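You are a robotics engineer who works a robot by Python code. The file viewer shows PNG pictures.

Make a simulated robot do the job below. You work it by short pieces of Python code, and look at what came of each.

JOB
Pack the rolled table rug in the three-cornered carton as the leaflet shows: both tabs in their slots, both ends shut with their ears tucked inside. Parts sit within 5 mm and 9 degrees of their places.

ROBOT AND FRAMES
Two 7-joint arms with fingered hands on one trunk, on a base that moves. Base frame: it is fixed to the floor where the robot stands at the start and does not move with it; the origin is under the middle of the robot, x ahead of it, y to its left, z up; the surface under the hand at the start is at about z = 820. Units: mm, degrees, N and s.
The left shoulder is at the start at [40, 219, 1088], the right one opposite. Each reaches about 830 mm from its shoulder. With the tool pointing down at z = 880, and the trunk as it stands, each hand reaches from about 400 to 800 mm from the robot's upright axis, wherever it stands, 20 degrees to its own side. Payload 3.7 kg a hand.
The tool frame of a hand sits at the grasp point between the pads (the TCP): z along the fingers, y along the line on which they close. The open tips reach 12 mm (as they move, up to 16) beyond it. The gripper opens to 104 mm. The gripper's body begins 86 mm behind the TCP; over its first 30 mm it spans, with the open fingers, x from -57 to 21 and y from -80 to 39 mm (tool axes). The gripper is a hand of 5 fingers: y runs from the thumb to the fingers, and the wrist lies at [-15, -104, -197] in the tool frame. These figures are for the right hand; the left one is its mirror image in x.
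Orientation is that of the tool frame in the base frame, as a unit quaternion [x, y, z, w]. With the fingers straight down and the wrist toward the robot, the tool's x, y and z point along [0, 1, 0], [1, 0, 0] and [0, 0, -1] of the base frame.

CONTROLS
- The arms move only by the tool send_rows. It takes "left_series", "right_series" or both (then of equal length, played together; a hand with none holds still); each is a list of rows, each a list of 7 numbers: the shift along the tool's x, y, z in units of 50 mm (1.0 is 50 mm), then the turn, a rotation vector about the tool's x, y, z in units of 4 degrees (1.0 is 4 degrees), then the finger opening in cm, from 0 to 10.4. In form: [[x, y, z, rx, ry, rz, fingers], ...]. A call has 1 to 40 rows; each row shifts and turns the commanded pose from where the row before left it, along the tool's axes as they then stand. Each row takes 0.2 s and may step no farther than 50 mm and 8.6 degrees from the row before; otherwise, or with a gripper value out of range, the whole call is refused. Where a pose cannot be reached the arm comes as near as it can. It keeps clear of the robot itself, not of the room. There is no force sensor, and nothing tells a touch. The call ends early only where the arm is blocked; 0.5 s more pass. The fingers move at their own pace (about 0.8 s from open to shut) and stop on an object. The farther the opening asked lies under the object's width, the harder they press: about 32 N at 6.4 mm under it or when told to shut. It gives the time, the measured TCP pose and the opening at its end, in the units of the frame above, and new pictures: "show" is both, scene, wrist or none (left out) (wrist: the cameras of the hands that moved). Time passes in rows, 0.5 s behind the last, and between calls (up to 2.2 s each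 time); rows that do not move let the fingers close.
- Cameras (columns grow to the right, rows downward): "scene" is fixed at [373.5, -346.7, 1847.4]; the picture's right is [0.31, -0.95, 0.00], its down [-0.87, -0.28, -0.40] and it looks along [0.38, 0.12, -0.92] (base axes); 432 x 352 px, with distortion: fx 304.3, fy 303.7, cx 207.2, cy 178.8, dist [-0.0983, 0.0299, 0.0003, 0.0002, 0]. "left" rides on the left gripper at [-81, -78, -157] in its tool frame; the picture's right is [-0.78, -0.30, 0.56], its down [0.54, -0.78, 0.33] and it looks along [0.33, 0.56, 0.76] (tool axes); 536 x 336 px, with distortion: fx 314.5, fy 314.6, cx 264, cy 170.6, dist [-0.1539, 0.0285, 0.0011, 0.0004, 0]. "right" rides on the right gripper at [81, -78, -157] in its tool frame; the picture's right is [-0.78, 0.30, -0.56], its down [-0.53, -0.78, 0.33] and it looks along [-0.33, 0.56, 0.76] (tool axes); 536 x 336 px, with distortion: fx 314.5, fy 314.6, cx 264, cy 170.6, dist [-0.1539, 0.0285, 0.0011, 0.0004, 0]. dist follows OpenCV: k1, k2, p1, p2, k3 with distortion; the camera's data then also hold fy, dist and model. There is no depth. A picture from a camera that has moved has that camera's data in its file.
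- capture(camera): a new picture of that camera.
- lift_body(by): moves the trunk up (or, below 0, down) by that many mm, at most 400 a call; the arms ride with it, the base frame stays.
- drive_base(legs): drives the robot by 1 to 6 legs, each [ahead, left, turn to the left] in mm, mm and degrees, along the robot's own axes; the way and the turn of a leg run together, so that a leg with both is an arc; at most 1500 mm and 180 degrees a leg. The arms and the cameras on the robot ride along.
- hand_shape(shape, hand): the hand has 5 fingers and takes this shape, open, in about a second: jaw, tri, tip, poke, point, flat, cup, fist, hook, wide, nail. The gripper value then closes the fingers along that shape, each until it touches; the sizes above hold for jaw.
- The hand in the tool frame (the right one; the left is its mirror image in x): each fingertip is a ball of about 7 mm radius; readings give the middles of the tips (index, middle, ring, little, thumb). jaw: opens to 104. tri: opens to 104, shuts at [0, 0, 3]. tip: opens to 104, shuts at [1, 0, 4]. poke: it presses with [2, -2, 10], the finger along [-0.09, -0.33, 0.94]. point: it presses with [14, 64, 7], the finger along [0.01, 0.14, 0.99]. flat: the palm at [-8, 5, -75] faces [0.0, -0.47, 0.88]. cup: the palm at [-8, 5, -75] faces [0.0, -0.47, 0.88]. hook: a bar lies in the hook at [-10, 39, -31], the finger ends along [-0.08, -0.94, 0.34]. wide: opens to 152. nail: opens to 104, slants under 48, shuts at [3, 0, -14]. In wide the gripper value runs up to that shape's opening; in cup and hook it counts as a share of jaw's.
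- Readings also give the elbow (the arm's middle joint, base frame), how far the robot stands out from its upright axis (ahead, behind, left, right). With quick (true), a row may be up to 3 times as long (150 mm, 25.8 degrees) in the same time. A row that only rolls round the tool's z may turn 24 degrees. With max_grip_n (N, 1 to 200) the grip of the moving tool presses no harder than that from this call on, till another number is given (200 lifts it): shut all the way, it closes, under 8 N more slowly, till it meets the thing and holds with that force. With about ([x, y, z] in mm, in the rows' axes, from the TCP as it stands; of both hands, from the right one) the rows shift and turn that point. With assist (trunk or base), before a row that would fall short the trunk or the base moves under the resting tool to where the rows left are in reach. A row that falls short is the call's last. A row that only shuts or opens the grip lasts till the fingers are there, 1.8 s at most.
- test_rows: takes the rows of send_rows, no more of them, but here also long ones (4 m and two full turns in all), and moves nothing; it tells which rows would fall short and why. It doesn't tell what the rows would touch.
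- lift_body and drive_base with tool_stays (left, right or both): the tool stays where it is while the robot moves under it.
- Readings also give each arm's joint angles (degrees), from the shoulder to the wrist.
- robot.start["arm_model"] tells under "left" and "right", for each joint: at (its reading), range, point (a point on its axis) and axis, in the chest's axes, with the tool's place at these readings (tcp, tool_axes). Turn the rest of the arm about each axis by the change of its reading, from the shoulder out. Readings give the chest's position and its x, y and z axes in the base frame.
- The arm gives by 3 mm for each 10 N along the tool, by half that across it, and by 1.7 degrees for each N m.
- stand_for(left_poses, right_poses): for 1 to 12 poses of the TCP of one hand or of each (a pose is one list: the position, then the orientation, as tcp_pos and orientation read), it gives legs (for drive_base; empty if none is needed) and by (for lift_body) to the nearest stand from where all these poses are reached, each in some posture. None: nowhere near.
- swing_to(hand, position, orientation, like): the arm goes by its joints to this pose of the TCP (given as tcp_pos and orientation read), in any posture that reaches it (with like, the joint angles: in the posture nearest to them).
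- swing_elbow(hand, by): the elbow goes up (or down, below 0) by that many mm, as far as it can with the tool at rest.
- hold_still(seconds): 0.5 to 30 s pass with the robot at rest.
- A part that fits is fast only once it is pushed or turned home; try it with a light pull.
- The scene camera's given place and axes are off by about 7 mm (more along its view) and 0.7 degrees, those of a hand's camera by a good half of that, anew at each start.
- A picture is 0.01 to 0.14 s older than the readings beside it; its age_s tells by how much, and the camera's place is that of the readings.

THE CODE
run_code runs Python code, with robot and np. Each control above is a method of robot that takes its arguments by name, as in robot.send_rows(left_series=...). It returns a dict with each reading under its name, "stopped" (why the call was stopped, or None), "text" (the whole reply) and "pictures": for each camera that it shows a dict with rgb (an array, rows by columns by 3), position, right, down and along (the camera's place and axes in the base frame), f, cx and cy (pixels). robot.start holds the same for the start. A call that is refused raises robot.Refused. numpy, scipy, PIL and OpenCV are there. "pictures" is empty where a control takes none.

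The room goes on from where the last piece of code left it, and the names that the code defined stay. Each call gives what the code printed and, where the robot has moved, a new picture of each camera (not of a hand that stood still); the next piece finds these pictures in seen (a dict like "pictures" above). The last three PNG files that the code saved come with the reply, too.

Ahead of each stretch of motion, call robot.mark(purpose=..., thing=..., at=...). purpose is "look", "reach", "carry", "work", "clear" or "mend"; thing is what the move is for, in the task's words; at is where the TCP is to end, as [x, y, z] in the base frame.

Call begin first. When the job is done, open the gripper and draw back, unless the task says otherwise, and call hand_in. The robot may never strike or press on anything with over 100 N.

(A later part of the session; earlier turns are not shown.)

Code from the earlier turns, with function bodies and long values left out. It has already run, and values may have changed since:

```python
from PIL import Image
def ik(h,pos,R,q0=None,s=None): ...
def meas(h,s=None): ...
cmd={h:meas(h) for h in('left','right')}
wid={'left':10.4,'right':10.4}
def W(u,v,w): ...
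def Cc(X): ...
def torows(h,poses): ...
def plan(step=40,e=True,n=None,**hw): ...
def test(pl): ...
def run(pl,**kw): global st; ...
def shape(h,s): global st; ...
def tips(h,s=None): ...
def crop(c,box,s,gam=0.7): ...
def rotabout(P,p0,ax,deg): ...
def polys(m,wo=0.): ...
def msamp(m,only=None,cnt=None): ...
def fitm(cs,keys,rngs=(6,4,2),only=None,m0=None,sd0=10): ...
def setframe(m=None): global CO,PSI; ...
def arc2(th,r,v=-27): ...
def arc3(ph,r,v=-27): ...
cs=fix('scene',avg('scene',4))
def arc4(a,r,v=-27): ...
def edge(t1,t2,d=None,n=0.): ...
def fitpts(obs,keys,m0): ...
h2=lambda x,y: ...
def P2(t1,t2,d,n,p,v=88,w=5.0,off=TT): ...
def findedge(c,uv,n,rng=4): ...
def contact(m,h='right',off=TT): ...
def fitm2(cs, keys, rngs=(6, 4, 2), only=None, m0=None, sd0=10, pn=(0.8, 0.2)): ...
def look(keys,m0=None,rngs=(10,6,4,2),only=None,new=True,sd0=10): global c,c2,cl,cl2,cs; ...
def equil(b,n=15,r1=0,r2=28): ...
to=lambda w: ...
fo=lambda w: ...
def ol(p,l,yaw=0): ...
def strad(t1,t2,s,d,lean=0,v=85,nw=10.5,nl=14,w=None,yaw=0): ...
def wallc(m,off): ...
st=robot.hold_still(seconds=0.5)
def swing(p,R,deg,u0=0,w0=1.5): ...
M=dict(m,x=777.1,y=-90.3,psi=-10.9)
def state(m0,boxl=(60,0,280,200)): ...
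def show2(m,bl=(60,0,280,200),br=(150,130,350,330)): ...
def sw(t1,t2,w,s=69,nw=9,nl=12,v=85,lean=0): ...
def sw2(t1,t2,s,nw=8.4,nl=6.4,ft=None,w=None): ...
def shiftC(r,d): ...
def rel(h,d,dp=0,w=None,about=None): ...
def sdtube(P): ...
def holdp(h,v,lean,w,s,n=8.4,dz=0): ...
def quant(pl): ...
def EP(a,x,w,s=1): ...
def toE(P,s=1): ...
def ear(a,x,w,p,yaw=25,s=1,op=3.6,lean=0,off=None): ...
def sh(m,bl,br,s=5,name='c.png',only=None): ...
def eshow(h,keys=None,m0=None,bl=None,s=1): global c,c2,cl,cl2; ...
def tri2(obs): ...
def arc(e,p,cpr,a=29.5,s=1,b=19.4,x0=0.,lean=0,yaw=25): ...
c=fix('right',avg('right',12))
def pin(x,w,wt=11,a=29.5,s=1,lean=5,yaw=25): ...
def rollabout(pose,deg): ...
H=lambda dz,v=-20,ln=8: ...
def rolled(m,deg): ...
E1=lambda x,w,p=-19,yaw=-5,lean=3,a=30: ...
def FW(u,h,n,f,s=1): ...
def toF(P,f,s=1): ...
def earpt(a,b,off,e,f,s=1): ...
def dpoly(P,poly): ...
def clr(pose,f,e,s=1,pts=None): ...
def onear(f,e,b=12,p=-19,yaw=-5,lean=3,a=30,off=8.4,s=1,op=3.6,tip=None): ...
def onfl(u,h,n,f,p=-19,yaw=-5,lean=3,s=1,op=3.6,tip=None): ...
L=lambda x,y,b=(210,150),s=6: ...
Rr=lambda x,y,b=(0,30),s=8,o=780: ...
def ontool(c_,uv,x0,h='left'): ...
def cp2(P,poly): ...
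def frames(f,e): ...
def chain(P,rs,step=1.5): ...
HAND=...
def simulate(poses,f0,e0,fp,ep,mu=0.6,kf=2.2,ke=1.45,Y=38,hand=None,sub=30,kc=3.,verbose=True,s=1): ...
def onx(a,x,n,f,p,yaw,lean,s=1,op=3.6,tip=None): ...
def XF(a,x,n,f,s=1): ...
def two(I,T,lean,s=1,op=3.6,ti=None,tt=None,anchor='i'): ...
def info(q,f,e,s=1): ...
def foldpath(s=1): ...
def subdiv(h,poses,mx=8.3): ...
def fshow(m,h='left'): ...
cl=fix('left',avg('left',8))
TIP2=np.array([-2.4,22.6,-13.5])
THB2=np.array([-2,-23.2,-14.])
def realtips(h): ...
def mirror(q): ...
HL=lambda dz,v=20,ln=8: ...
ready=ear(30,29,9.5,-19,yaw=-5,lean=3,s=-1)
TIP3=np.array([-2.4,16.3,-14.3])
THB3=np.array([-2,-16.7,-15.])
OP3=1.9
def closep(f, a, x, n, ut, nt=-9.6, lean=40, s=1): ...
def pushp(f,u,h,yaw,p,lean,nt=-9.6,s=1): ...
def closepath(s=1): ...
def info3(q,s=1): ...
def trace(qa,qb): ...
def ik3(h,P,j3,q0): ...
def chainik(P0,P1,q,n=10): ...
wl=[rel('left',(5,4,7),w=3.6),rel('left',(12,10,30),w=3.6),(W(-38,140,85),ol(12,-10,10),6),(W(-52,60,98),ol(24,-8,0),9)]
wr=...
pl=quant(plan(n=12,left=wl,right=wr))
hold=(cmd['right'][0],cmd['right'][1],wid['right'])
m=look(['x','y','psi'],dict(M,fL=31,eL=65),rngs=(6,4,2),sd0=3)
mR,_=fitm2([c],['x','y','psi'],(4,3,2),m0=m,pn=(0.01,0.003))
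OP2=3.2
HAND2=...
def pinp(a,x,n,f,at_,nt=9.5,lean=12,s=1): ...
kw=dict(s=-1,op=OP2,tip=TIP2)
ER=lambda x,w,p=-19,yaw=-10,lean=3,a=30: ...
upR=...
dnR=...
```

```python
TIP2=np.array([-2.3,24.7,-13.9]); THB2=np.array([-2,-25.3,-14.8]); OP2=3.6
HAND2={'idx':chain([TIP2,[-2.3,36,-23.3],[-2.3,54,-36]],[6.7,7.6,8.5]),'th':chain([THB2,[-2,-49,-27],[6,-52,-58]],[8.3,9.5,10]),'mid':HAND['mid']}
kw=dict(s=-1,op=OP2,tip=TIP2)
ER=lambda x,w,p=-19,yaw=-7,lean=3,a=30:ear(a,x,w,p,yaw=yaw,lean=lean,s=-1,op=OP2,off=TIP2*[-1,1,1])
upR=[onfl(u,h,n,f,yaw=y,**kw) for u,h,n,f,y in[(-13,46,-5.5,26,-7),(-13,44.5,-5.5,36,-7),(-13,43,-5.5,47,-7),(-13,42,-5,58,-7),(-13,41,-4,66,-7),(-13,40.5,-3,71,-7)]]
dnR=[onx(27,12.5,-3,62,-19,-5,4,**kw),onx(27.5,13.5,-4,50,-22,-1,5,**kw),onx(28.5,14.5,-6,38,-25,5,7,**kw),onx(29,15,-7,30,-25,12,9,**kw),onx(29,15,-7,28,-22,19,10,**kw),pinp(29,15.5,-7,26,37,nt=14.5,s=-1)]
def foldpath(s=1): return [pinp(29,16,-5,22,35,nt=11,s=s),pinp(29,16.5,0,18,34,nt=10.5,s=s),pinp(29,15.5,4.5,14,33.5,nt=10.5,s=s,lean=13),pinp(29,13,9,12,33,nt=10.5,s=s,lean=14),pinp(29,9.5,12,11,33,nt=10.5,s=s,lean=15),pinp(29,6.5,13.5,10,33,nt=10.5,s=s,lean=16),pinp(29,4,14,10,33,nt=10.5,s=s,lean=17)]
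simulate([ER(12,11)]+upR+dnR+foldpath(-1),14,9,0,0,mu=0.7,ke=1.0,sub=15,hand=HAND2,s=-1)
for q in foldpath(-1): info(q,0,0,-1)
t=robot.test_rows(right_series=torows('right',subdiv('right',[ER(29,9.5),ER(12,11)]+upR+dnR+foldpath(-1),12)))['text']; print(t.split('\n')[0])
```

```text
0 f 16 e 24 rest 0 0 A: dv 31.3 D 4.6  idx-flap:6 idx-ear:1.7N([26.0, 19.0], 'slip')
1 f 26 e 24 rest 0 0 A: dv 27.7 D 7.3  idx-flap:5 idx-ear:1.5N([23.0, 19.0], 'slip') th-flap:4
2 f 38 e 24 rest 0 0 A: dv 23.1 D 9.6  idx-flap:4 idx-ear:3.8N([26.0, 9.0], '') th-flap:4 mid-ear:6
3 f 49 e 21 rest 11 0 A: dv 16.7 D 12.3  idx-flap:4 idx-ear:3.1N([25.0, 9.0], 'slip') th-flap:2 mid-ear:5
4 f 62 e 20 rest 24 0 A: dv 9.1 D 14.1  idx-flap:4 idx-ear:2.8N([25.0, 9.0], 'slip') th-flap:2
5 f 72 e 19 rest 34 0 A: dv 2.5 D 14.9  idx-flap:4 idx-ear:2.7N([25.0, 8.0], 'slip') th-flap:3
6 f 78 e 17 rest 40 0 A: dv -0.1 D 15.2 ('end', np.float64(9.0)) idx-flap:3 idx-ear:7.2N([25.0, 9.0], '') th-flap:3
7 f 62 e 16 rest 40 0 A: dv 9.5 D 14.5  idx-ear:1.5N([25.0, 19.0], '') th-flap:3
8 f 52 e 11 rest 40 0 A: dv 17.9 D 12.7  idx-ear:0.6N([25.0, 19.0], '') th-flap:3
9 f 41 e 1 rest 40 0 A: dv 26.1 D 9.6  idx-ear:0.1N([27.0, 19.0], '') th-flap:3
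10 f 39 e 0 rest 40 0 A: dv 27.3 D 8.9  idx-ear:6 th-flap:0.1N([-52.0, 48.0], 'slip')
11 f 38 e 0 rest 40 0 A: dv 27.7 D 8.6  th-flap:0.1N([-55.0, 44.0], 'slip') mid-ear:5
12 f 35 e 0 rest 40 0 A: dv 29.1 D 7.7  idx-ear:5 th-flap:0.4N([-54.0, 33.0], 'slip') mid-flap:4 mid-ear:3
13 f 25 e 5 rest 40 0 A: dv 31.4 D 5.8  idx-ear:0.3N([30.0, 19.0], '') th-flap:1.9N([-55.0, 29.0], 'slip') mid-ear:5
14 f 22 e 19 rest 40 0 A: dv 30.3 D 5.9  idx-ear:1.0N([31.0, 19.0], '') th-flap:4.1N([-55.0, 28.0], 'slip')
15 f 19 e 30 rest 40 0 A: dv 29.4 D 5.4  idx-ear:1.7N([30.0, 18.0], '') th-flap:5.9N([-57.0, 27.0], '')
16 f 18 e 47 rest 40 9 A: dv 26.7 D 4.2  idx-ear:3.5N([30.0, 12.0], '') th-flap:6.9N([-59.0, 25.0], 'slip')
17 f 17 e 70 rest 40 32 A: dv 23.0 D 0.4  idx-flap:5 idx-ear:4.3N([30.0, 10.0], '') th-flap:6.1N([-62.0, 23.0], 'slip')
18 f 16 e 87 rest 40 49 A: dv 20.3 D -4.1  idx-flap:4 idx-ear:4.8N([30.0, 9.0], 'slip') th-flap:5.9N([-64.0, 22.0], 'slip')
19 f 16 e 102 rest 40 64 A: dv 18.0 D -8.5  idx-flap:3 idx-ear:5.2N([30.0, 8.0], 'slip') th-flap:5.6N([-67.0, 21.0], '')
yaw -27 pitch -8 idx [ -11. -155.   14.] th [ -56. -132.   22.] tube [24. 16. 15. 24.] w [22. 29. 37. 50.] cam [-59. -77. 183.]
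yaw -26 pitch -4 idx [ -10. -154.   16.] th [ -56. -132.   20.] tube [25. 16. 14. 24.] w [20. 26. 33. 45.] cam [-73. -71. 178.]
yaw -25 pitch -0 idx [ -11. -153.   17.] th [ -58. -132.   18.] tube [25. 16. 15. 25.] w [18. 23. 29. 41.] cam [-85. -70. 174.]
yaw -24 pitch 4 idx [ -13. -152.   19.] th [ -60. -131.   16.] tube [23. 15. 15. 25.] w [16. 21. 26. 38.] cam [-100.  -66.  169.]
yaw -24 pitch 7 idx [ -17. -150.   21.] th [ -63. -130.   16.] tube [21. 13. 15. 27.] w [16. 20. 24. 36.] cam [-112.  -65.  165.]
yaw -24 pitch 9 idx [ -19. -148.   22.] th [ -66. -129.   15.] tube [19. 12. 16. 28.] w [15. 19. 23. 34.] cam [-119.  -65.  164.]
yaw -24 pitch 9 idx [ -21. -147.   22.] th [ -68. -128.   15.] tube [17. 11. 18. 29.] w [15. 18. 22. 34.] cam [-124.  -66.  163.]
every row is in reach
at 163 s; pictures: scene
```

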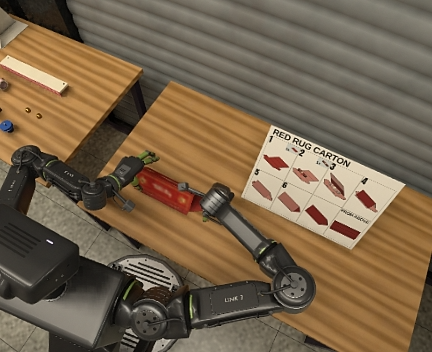

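```python
HL=lambda dz,v=20,ln=8,w=4.6:shiftC(mirror(holdp('right',-v,ln,4.6,62,dz=dz)),(-1.5,0,0))[:2]+(w,)
pL=plan(n=6,left=[HL(25,32,8,5.5),HL(7)])['left']; pL=[(p[0],p[1],w) for p,w in zip(pL,[8,6.5,5.2,4.6,4.6,4.6])]+[HL(0),HL(-7)]
pR=plan(n=8,right=[ER(33,22),ER(29.5,10)])['right']; pR=[(p[0],p[1],w) for p,w in zip(pR,[8,5.5,3.6,3.6,3.6,3.6,3.6,3.6])]
pl={'left':pL,'right':pR}
for h in pl: print([(Cc(p[0]).round(0).tolist(),p[2]) for p in pl[h]])
robot.mark(purpose='reach',thing='right ear, with the left hand holding the carton',at=[float(x) for x in pR[-1][0]])
r=run(pl,max_grip_n=30)
m=look(['x','y','psi'],M,rngs=(4,3,2),sd0=3)
print(realtips('right')[[0,4]].tolist(), toE(Cc(tips('right'))[[0,4]],-1)); print(st['left_fingertips'], sdtube(Cc(tips('left'))).round(1))
```

```text
d 54.7 [-51.1 -32.8  74.2] pitch 26.6
d 54.7 [-51.1 -20.8  56.2] pitch 26.6
d 54.7 [-51.1 -20.8  49.2] pitch 26.6
d 54.7 [-51.1 -20.8  42.2] pitch 26.6
[([-55.0, 57.0, 96.0], 8), ([-54.0, 49.0, 91.0], 6.5), ([-53.0, 41.0, 83.0], 5.2), ([-53.0, 32.0, 73.0], 4.6), ([-53.0, 25.0, 63.0], 4.6), ([-53.0, 21.0, 56.0], 4.6), ([-53.0, 21.0, 49.0], 4.6), ([-53.0, 21.0, 42.0], 4.6)]
[([-32.0, -178.0, 48.0], 8), ([-29.0, -177.0, 45.0], 5.5), ([-26.0, -176.0, 41.0], 3.6), ([-24.0, -174.0, 34.0], 3.6), ([-24.0, -172.0, 27.0], 3.6), ([-24.0, -171.0, 19.0], 3.6), ([-25.0, -169.0, 11.0], 3.6), ([-27.0, -169.0, 5.0], 3.6)]
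t 166.4 stopped None
left C [-51.7  21.2  47. ] err [0.9 0.4 4.8] rot [-0.  -0.7  0.4] w 48.1 q [ 64.  21. -90. 128.   1. -91.  91.]
right C [ -28.5 -166.8    6.2] err [-1.7  1.7  1.4] rot [-0.  -0.1 -0.2] w 36.4 q [ 109.   57. -124.  118. -106.   60. -111.]
[77, 97] med px 0.4 {'x': (777.7, 0.7), 'y': (-92.3, 0.7), 'psi': (-9.9, 0.2)}
[[3.3, 24.6, -14.1], [2.3, -26.5, -14.9]] [[ 29.3  28.4  11.1]
 [ 58.8 -10.4  28.5]]
[[-7.6, 30.9, 4.5], [9.0, 29.2, 3.6], [24.8, -6.4, -54.6], [36.9, -7.8, -60.8], [-0.2, -33.4, 3.5]] [ 7.   5.1 39.5 44.1  8.5]
at 166 s; pictures: scene, right, left, a.png, b.png
```

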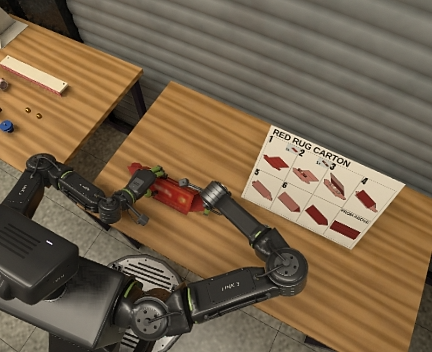

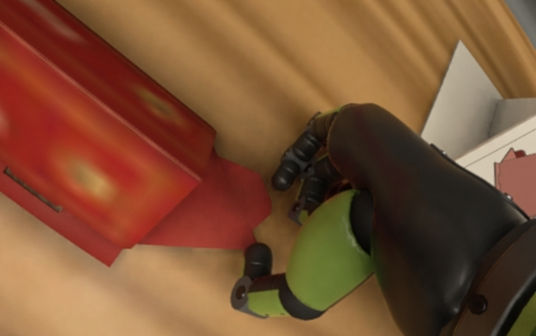

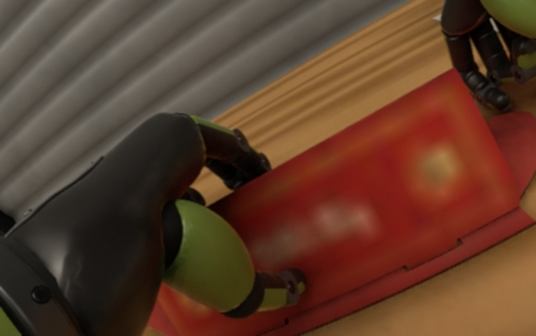

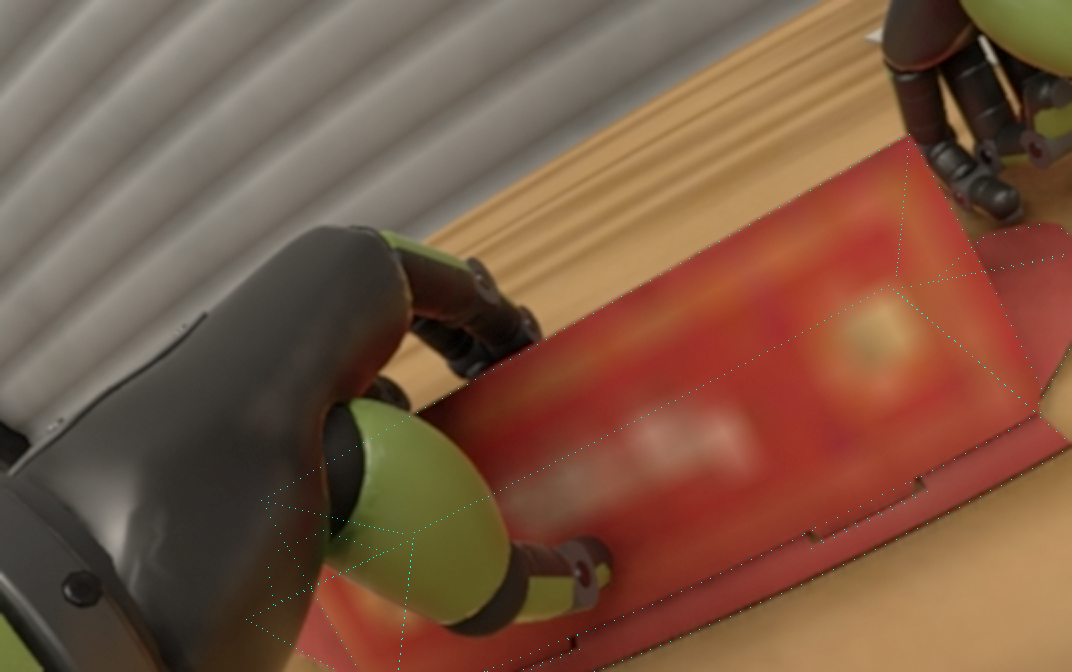

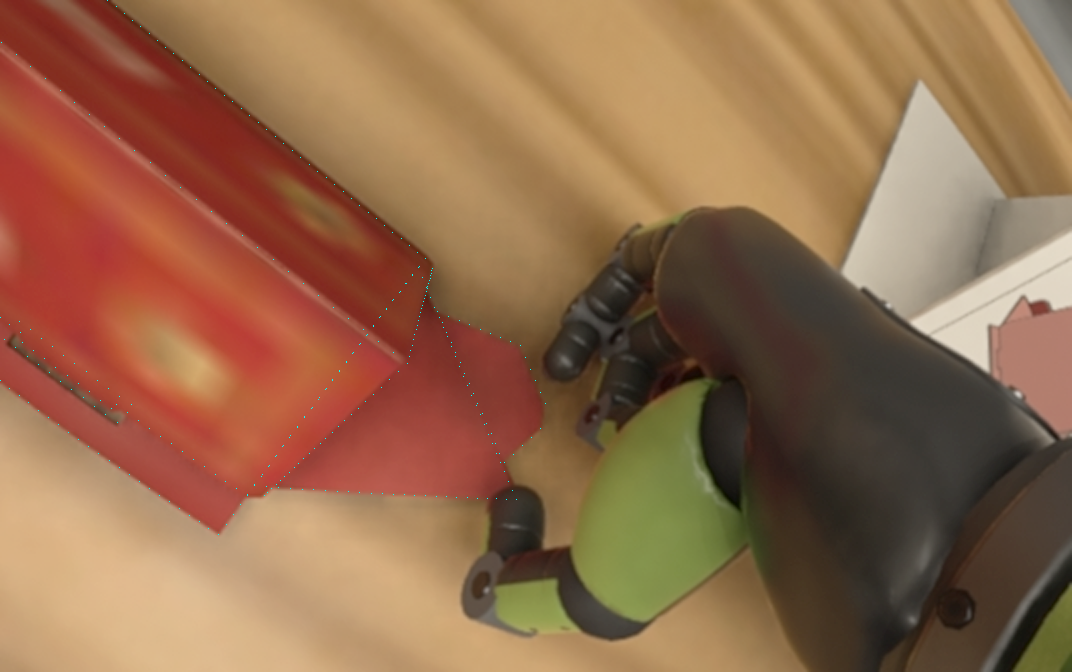

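```python
M.update({k:m[k] for k in('x','y','psi')}); M['x']-=0.3; setframe()
CR=(1.4,-1.4,-1.2)
hL0=(cmd['left'][0],cmd['left'][1],wid['left'])
ll=[rollabout(hL0,d) for d in(2,5,8,10)]
rr=plan(n=4,right=[shiftC(ER(29,9.2),CR)])['right']
robot.mark(purpose='work',thing='carton, rocked so that the index gets under the right ear',at=[float(x) for x in ll[-1][0]])
r=run({'left':ll,'right':rr})
m=look(['x','y','z','psi','pitch'],rolled(M,9.5),rngs=(6,4,2),sd0=3); print(toE(Cc(polys(m)['earR']),-1))
print(toE(Cc(tips('right'))[[0,4]],-1))
```

```text
t 167.7 stopped None
left C [-60.1  21.3  50. ] err [0.6 1.1 1. ] rot [-0.1 -0.1  0.2] w 47.9 q [ 62.  21. -96. 130. -14. -93.  93.]
right C [ -26.1 -169.2    3.5] err [-0.2  0.5  0.7] rot [ 0.1 -0.3 -0.4] w 35.1 q [ 109.   57. -124.  118. -106.   59. -111.]
[74, 85] med px 0.38 {'x': (777.4, 0.7), 'y': (-92.4, 0.7), 'z': (833.7, 0.7), 'psi': (-9.8, 0.2), 'pitch': (-8.7, 0.2)}
[[-0.2  0.2 14.6]
 [19.7 20.4 15.8]
 [39.4 20.5 14.3]
 [45.6 15.5 13.2]
 [49.6  0.5 10.9]]
[[30.8 30.1  8.3]
 [58.4 -8.7 26. ]]
at 168 s; pictures: scene, left, a.png, b.png
```

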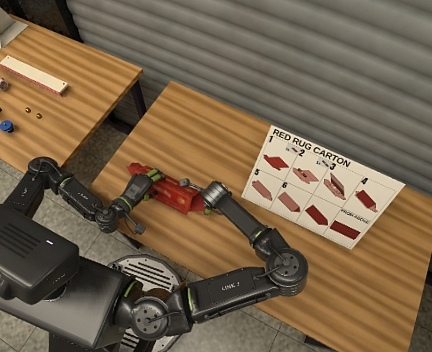

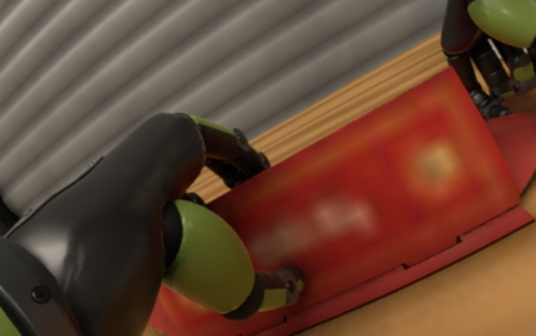

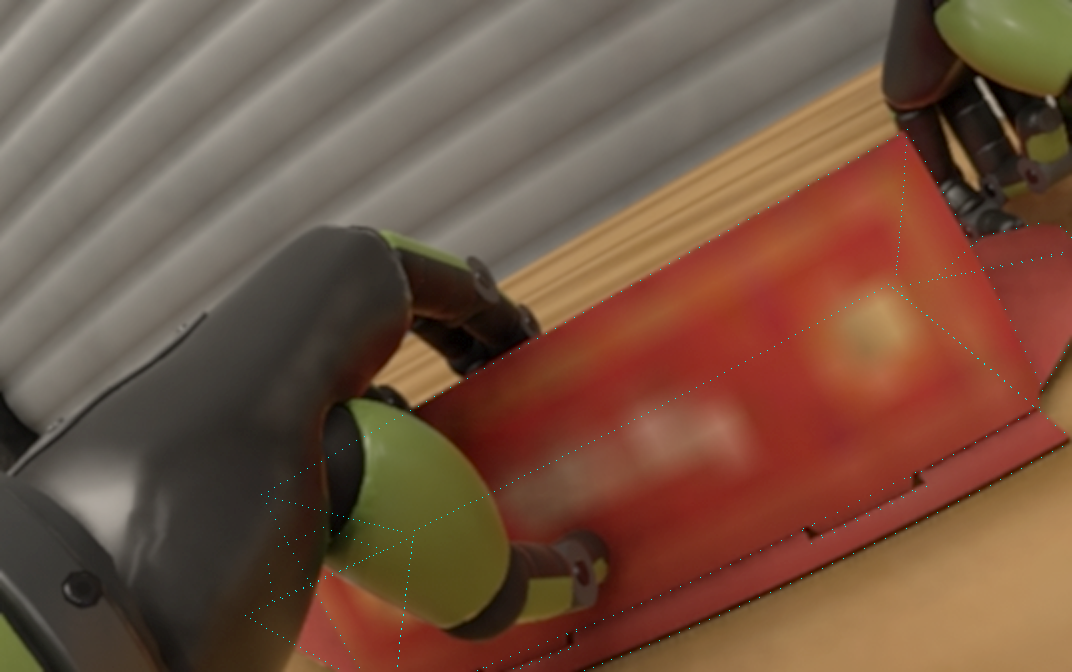

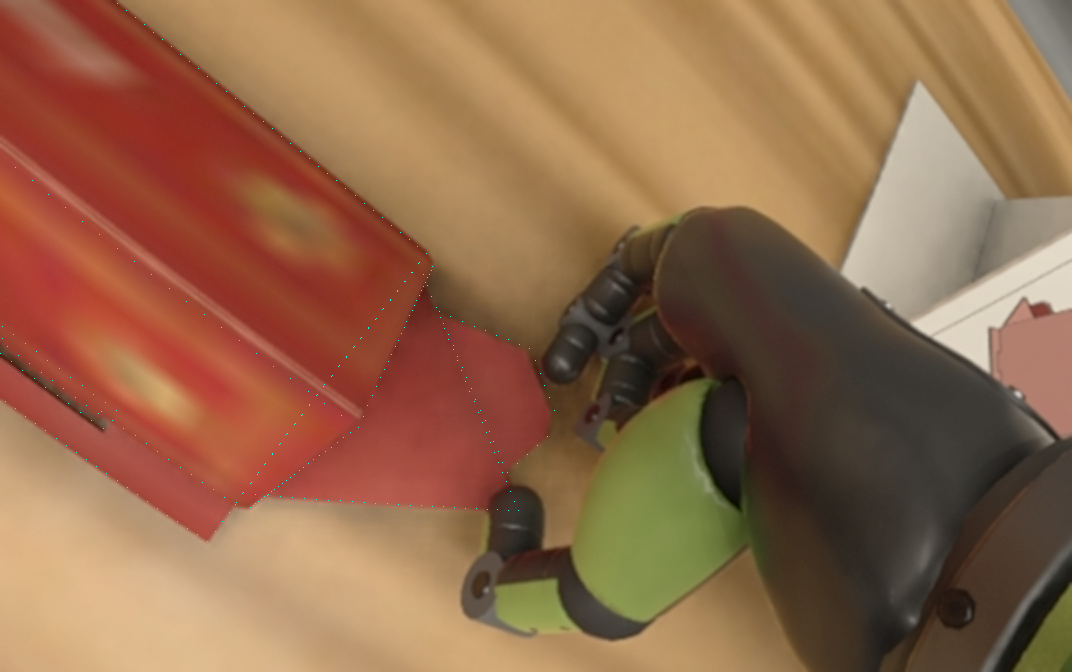

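```python
CR=(0.5,-0.8,-0.6); hLp=shiftC(hL0,(0,0,-3)); hLr=ll[-1]
kw=dict(s=-1,op=OP2,tip=TIP2)
upR=[onfl(u,h,n,f,yaw=y,**kw) for u,h,n,f,y in[(-13,46,-5.5,26,-7),(-13,44.5,-5.5,36,-7),(-13,43,-5.5,47,-7),(-13,42,-5,58,-7),(-13,41,-3.5,67,-7)]]
rr=[ER(24,9.3),ER(18.5,9.5),ER(14,10.3)]+[ER(13,10.5),ER(12.5,10.5),ER(12.5,10.5),ER(12.5,11)]+upR
ll=[hLr]*3+[rollabout(hL0,d) for d in(7,3.5)]+[hL0,hLp]+[hLp]*len(upR)
robot.mark(purpose='work',thing='right end flap with its ear',at=[float(x) for x in upR[-1][0]])
r=run({'left':ll,'right':[shiftC(q,CR) for q in rr]})
m=look(['x','y','psi'],M,rngs=(4,3,2),sd0=3,only=['wall','lid','base']); m=dict(m,fR=67,eR=22); fshow(m,'right')
```

```text
t 170.5 stopped None
left C [-53.2  20.3  45.4] err [-0.4  0.1  6.2] rot [-0.  -0.6  0.4] w 47.4 q [ 64.  21. -90. 127.   0. -91.  91.]
right C [ -41.3 -130.8   32.1] err [-0.8  0.   0.1] rot [ 0.1 -0.2 -0.2] w 36.3 q [ 112.   52. -121.  120. -103.   63. -105.]
[70, 100] med px 0.35 {'x': (778.0, 0.6), 'y': (-92.3, 0.8), 'psi': (-10.1, 0.2)}
boxes (196, 150, 326, 290) (436, 65, 536, 170)
[1.8, 24.3, -14.6] [0.6, -26.1, -14.6] a,x,n [[25.9, 10.5, -0.4], [64.3, -22.2, -0.4]]
at 170 s; pictures: scene, right, left, a.png, b.png, c.png
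```

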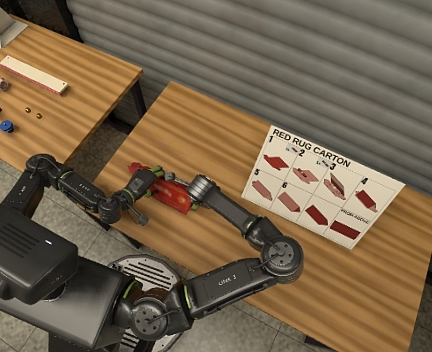

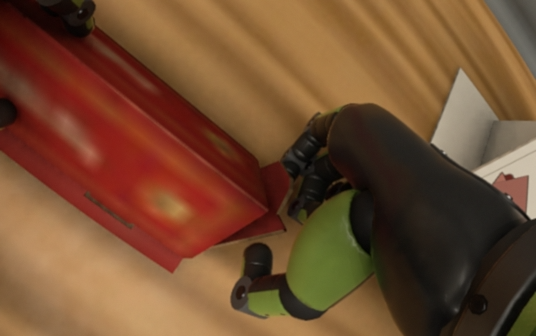

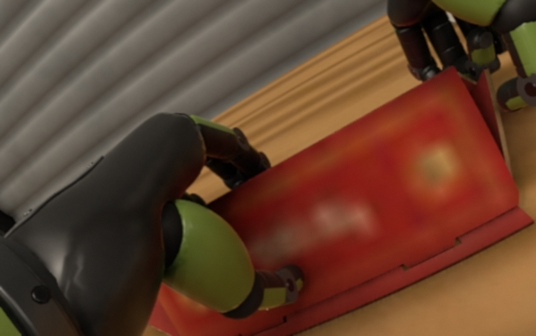

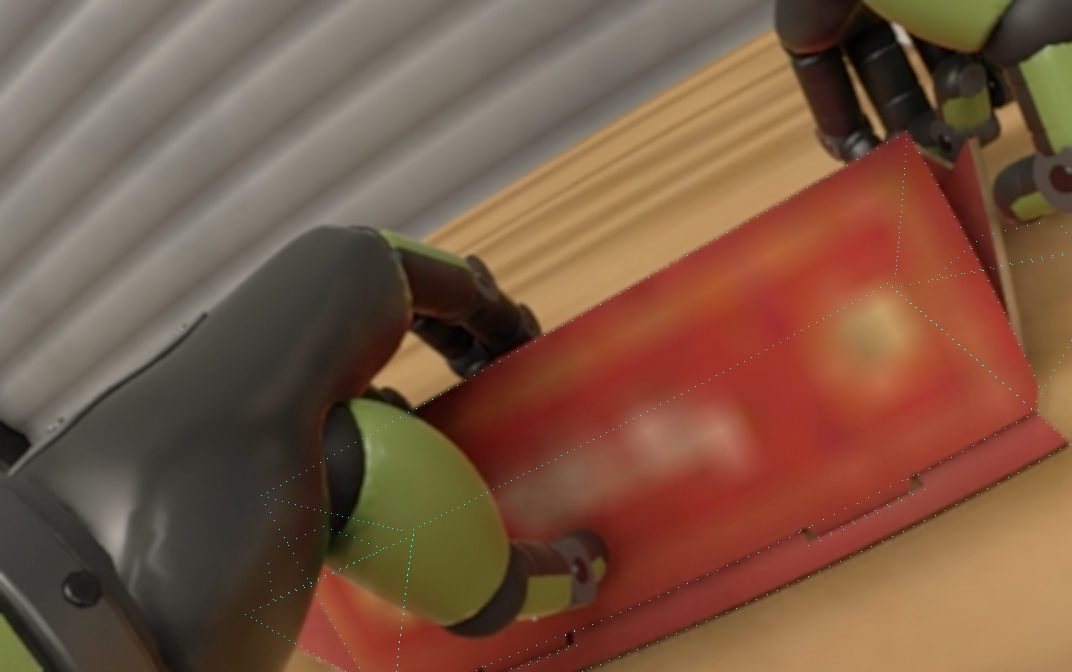

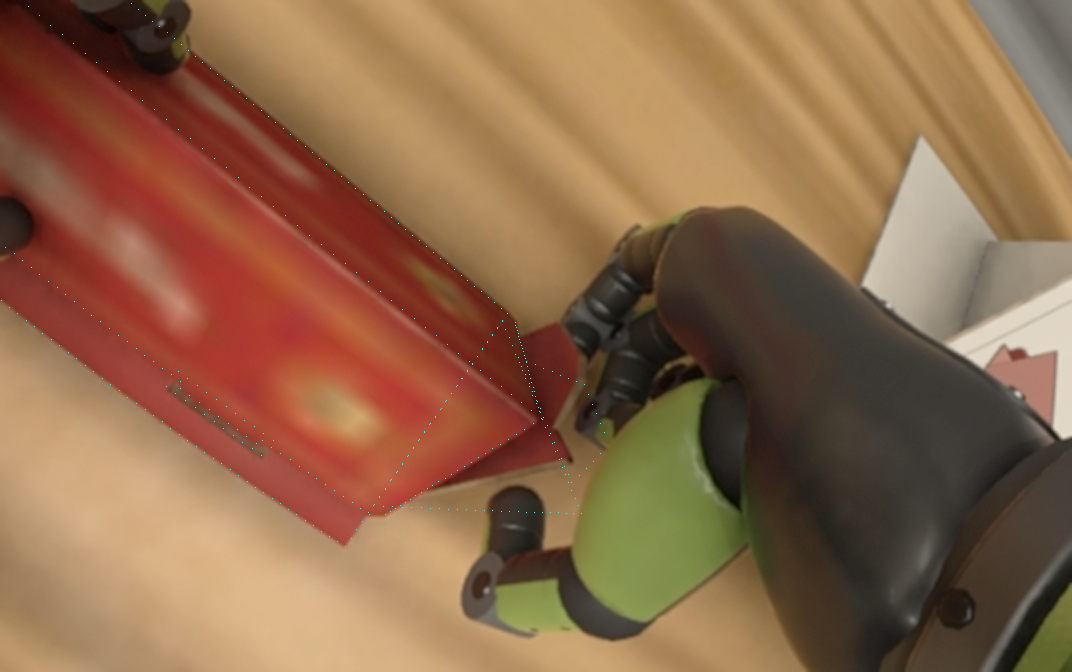

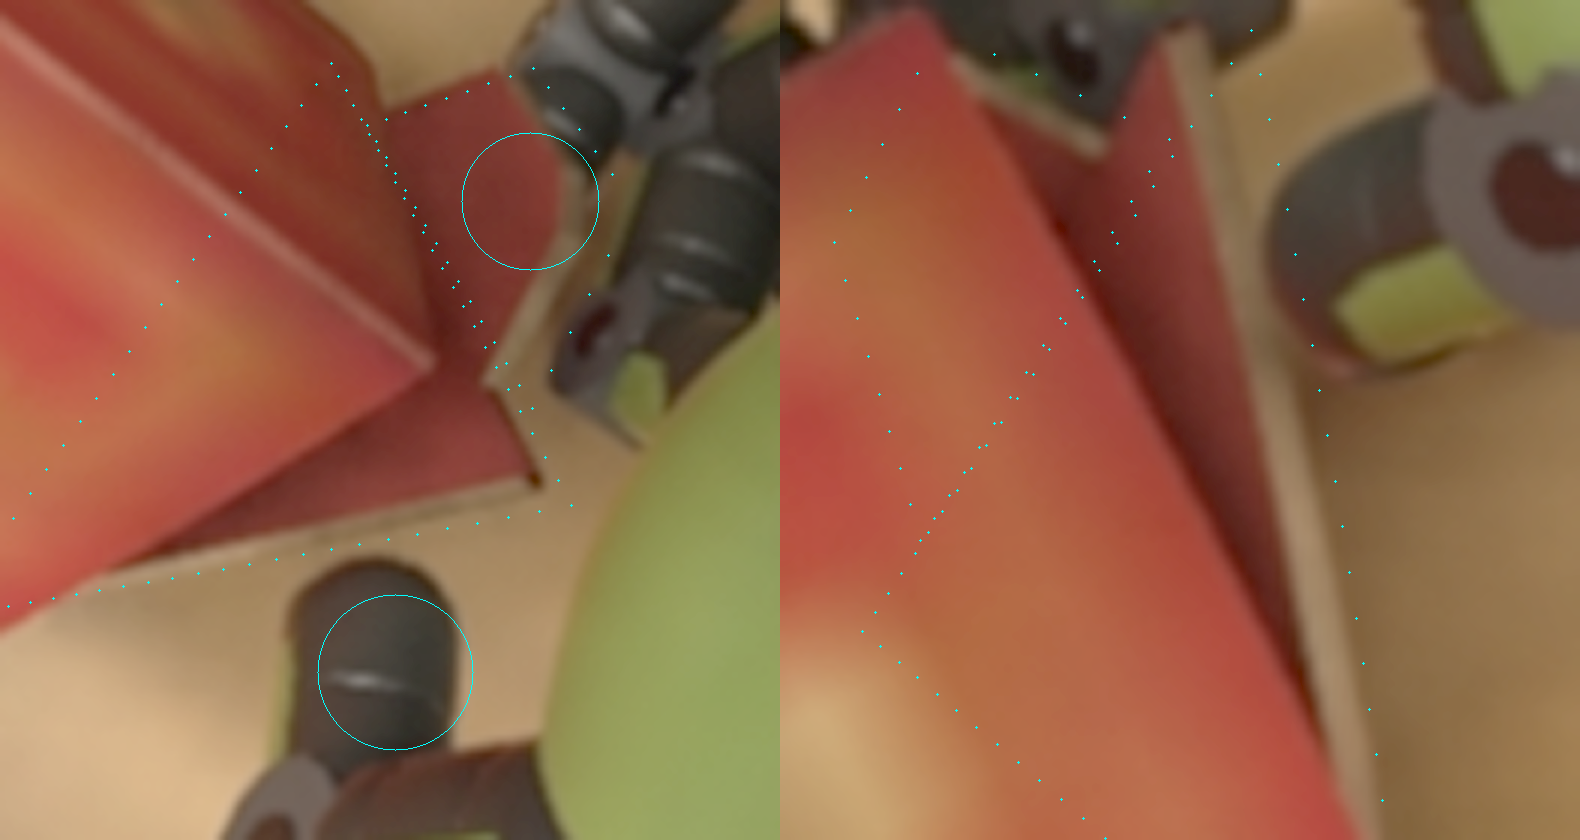

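```python
M.update({k:m[k] for k in('x','y','psi')}); M['x']-=0.4; setframe()
dnR=[onx(27,12.5,-3,62,-19,-5,4,**kw),onx(27.5,13.5,-4,51,-22,-1,5,**kw),onx(28.5,14.5,-6,41,-25,5,7,**kw),onx(29,15,-7,34,-25,12,9,**kw),onx(29,15,-7,31,-22,19,10,**kw),pinp(29,15.5,-7,27,37,nt=14.5,s=-1)]
path=dnR+foldpath(-1)
simulate([(meas('right')[0],meas('right')[1],3.6)]+path,72,22,34,0,mu=0.7,ke=1.0,sub=15,hand=HAND2,s=-1)
rows=subdiv('right',[shiftC(q,CR) for q in path]); print(len(rows)); test({'right':rows})
```

```text
0 f 73 e 19 rest 35 0 A: dv 2.4 D 14.9  idx-flap:4 idx-ear:2.3N([25.0, 8.0], '') th-flap:3
1 f 64 e 17 rest 35 0 A: dv 9.2 D 14.3  idx-flap:6 idx-ear:1.5N([27.0, 11.0], '') th-flap:3
2 f 53 e 12 rest 35 0 A: dv 17.5 D 12.6  idx-ear:1.8N([27.0, 12.0], '') th-flap:3
3 f 42 e 7 rest 35 0 A: dv 24.6 D 10.2  idx-ear:0.4N([27.0, 19.0], '') th-flap:5
4 f 35 e 1 rest 35 0 A: dv 28.6 D 8.1  idx-ear:0.0N([28.0, 19.0], '') th-flap:6
5 f 35 e 0 rest 35 0 A: dv 29.1 D 7.7  idx-ear:1 th-flap:5
6 f 35 e 0 rest 35 0 A: dv 29.1 D 7.7  idx-ear:4 th-flap:0 mid-flap:4 mid-ear:3
7 f 25 e 6 rest 35 0 A: dv 31.4 D 5.8  idx-ear:0.3N([30.0, 19.0], '') th-flap:1.3N([-55.0, 29.0], '') mid-ear:5
8 f 22 e 20 rest 35 0 A: dv 30.3 D 5.9  idx-ear:1.1N([31.0, 19.0], '') th-flap:3.7N([-55.0, 28.0], 'slip')
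9 f 19 e 30 rest 35 0 A: dv 29.4 D 5.3  idx-ear:1.8N([29.0, 14.0], '') th-flap:5.5N([-57.0, 26.0], 'slip')
10 f 18 e 48 rest 35 10 A: dv 26.7 D 4.0  idx-ear:3.4N([30.0, 12.0], '') th-flap:6.6N([-59.0, 25.0], 'slip')
11 f 17 e 70 rest 35 32 A: dv 23.0 D 0.2  idx-flap:5 idx-ear:4.2N([30.0, 11.0], '') th-flap:5.8N([-62.0, 23.0], 'slip')
12 f 16 e 88 rest 35 50 A: dv 20.4 D -4.2  idx-flap:4 idx-ear:4.7N([30.0, 9.0], 'slip') th-flap:5.7N([-64.0, 22.0], 'slip')
13 f 16 e 103 rest 35 65 A: dv 18.1 D -8.5  idx-flap:3 idx-ear:5.1N([30.0, 8.0], 'slip') th-flap:5.4N([-67.0, 21.0], '')
14
every row is in reach
right fingertips at the last pose, as now bent (base frame): [[730.0, -233.0, 841.0], [694.0, -233.0, 863.0], [680.0, -245.0, 866.0], [672.0, -254.0, 870.0], [689.0, -207.0, 833.0]]
at 170 s; pictures: scene
```

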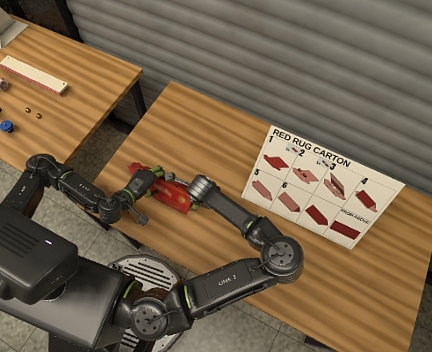

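```python
robot.mark(purpose='work',thing='right ear',at=[float(x) for x in rows[-1][0]])
r=run({'right':rows})
m=look(['x','y','psi'],M,rngs=(4,3,2),sd0=3,only=['wall','lid','base']); m=dict(m,fR=15,eR=100); fshow(m,'right'); print(realtips('right')[[0,4]].tolist())
```

```text
t 173.8 stopped None
right C [ -39.6 -137.5    6.4] err [ 0.5 -0.   2.8] rot [ 0.3  0.1 -0.8] w 39.6 q [ 101.   49. -130.  140. -156.   86.  -36.]
[76, 61] med px 0.54 {'x': (778.0, 0.7), 'y': (-92.2, 0.7), 'psi': (-10.2, 0.2)}
boxes (196, 150, 326, 290) (436, 65, 536, 170)
[2.3, 26.5, -14.1] [0.7, -26.3, -14.3] a,x,n [[31.0, 7.9, 12.4], [35.6, -44.6, 9.5]]
[[2.0, 27.3, -13.6], [3.3, -26.0, -15.1]]
at 175 s; pictures: scene, right, a.png, b.png, c.png
```

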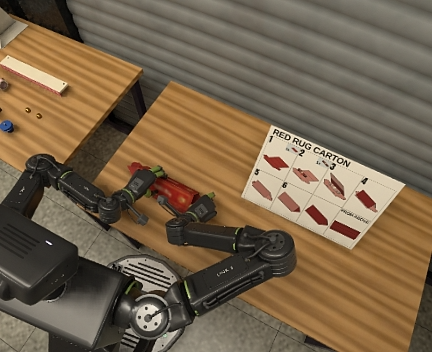

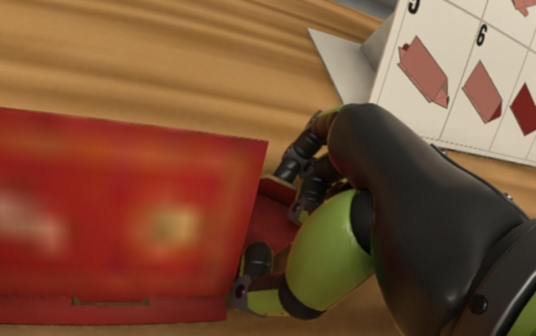

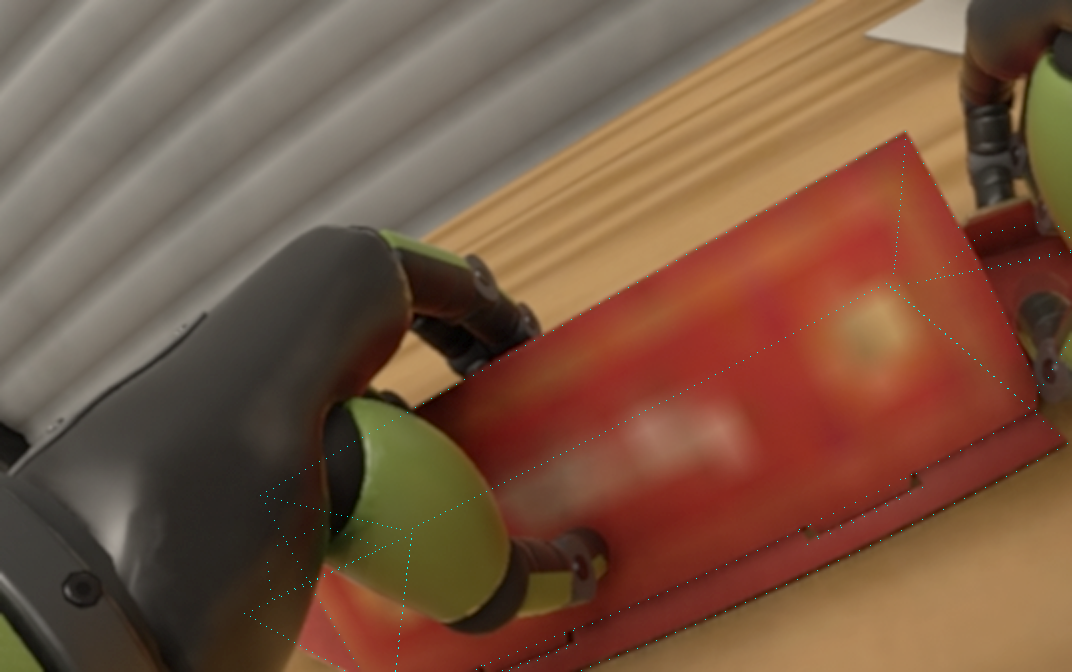

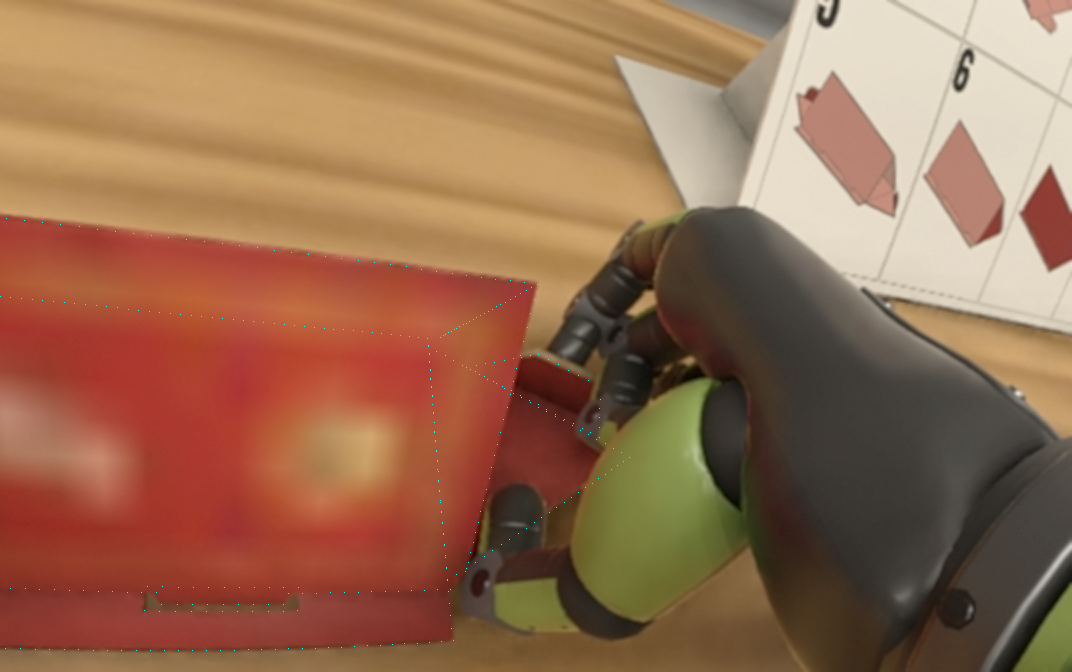

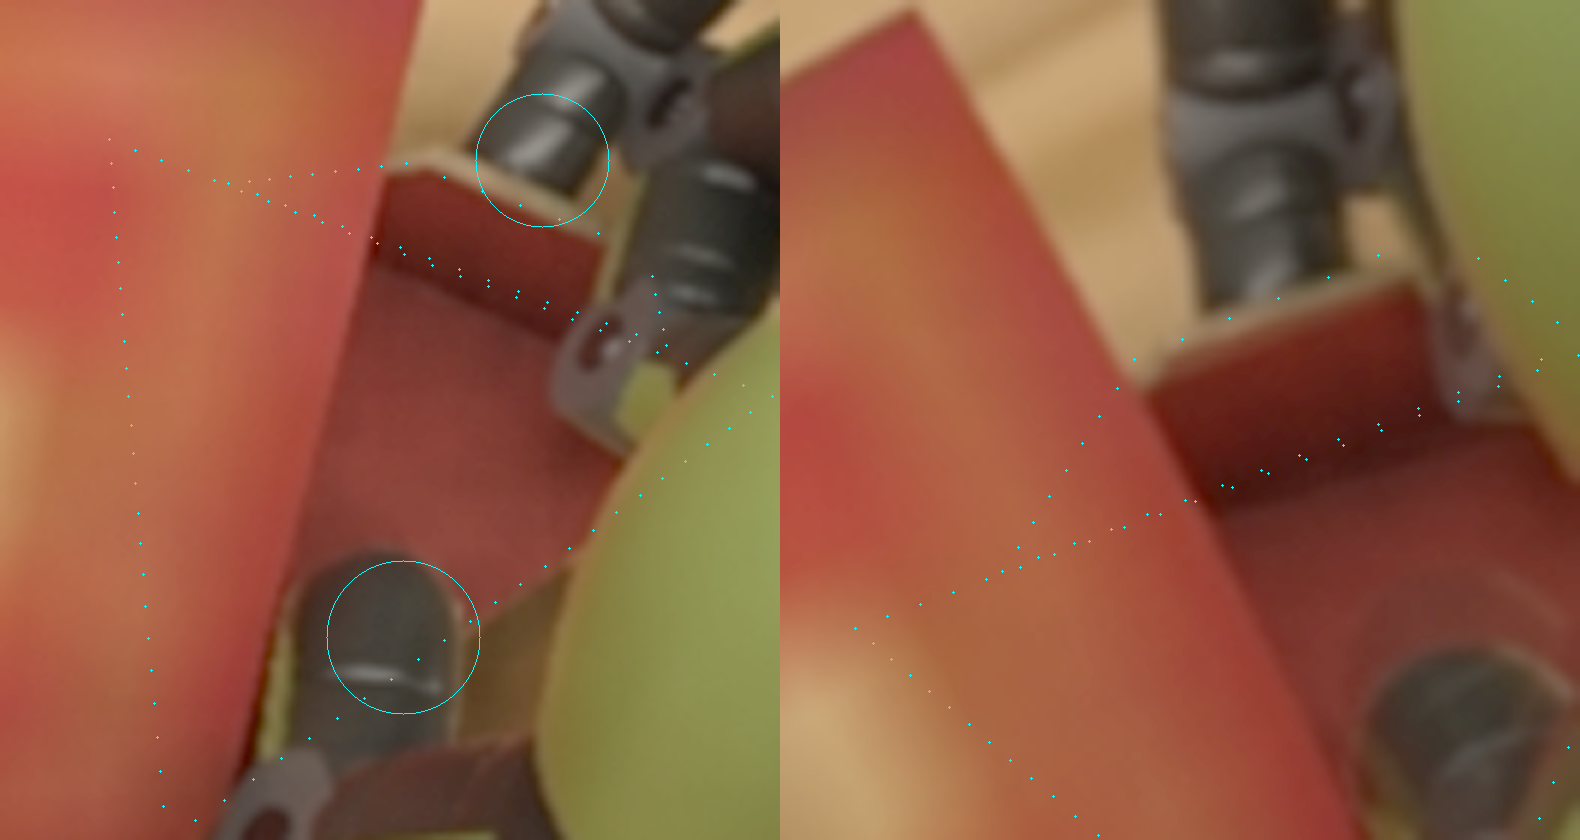

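```python
en=np.array([0.873,-0.488,0]); base=(cmd['right'][0],cmd['right'][1],3.6)
more=[(base[0],base[1],3.1),shiftC(base,-2.5*en)[:2]+(3.1,),shiftC(base,-2.5*en)[:2]+(3.1,)]
out=[rel('right',5*en+[0,0,7],w=3.6),rel('right',12*en+[0,-3,28],w=3.6)]
for P in [(W(-40,-190,65),ol(5,38,12),OP3),(W(-40,-190,65),ol(12,36,15),OP3),(W(-40,-190,65),ol(16,34,15),OP3),(W(-35,-195,60),ol(14,40,22),OP3)]:
    rows=subdiv('right',more+out+[P]); t=robot.test_rows(right_series=torows('right',rows))['text'].split('\n')[0]
    q=np.array(st['right_joint angles'],float)
    for R_ in rows: q,e=ik('right',R_[0],R_[1],q)
    print(t[:120],q.round(),round(e,1))
cpR=closepath(-1); pre=shiftC(cpR[0],(3,-32,22)); qb,e=ik('right',pre[0],pre[1],[60,82,-95,125,-30,-14,130]); print(Cc(pre[0]).round(),qb.round(),e)
```

```text
every row is in reach [ 119.   92. -134.  125.  -90.   23. -143.] 0.0
every row is in reach [ 118.   94. -135.  126.  -91.   18. -151.] 0.0
every row is in reach [ 102.   94. -122.  128. -103.   13. -142.] 0.0
right hand would fall short: row 12 (row 12: joint 7 at its end (1 is at the shoulder); short by 5.0 mm and 5.0 degrees; [ 126.   93. -144.  123.  -73.   18. -169.] 18.4
[ -19. -181.   32.] [ 61.  88. -91. 124. -35.  -8. 139.] 0.005855417485219554
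at 175 s; pictures: scene
```

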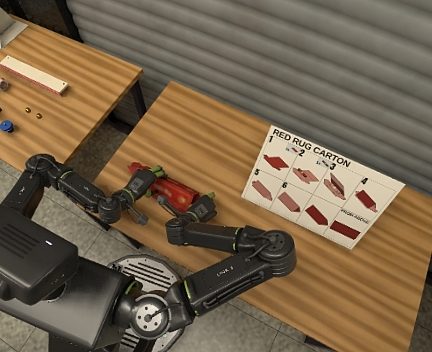

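```python
import inspect
m=dict(M); m.update(fR=12,eR=92)
m=look(['fR','eR'],m0=m,rngs=(3,2),only=['flapR','earR'])
fshow(m,'right')
Image.fromarray(crop(cs,(100,80,330,280),4)).save('a.png')
Image.fromarray(crop(c,(0,0,536,336),2)).save('b.png')
print(FW(-41.7,65,0,30,-1),XF(20,10,0,30,-1))
for i,q in enumerate(closepath(-1)): print(i,Cc(q[0]).round(1),Cc(q[0]+q[1]@(TIP3*[-1,1,1])).round(1),Cc(q[0]+q[1]@(THB3*[-1,1,1])).round(1))
```

```text
[2, 1] med px 0.03 {'fR': (7.6, 5.9), 'eR': (92.0, 10.0)}
boxes (196, 150, 326, 290) (436, 63, 536, 168)
[2.3, 26.5, -14.1] [0.7, -26.3, -14.3] a,x,n [[29.3, 7.0, 17.9], [34.4, -45.3, 12.2]]
[ -41.7        -166.69165125   33.7       ] [ -11.43       -140.65892761   18.67      ]
0 [ -21.6 -149.1   10.1] [ -11.7 -151.5   29.4] [ -40.2 -160.6   15.5]
1 [ -24.4 -143.5   14.7] [ -14.3 -146.5   33.8] [ -43.  -155.1   20. ]
2 [ -28.  -138.7   17.8] [ -17.8 -141.    36.9] [ -45.  -152.8   22.4]
3 [ -31.5 -134.2   20.3] [ -20.8 -135.8   39.3] [ -46.5 -150.4   24.5]
4 [ -33.5 -130.6   22.8] [ -22.  -131.6   41.2] [ -47.2 -147.9   27.5]
5 [ -34.4 -127.3   25. ] [ -22.  -128.1   42.9] [ -47.2 -145.1   30.2]
6 [ -35.2 -123.9   27. ] [ -22.  -124.4   44.3] [ -47.2 -142.1   32.6]
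7 [ -35.7 -121.2   28.3] [ -21.7 -121.8   45.1] [ -47.3 -139.6   34.2]
8 [ -32.1 -118.7   29. ] [ -16.7 -119.8   44.5] [ -44.  -136.5   36.1]
9 [ -29.8 -117.2   30.6] [ -14.4 -120.9   45.6] [ -44.  -133.2   37.8]
10 [ -27.7 -115.2   32.3] [ -12.7 -121.6   46.8] [ -44.  -129.1   39.5]
11 [ -26.2 -113.1   33.6] [ -11.8 -121.9   47.5] [ -44.  -124.9   40.7]
12 [ -25.  -111.6   34.1] [ -11.6 -122.3   47.5] [ -44.  -121.4   41.3]
13 [ -24.5 -109.9   34.1] [ -11.6 -121.8   47.2] [ -44.  -118.6   41.5]
at 175 s; pictures: c.png, a.png, b.png
```

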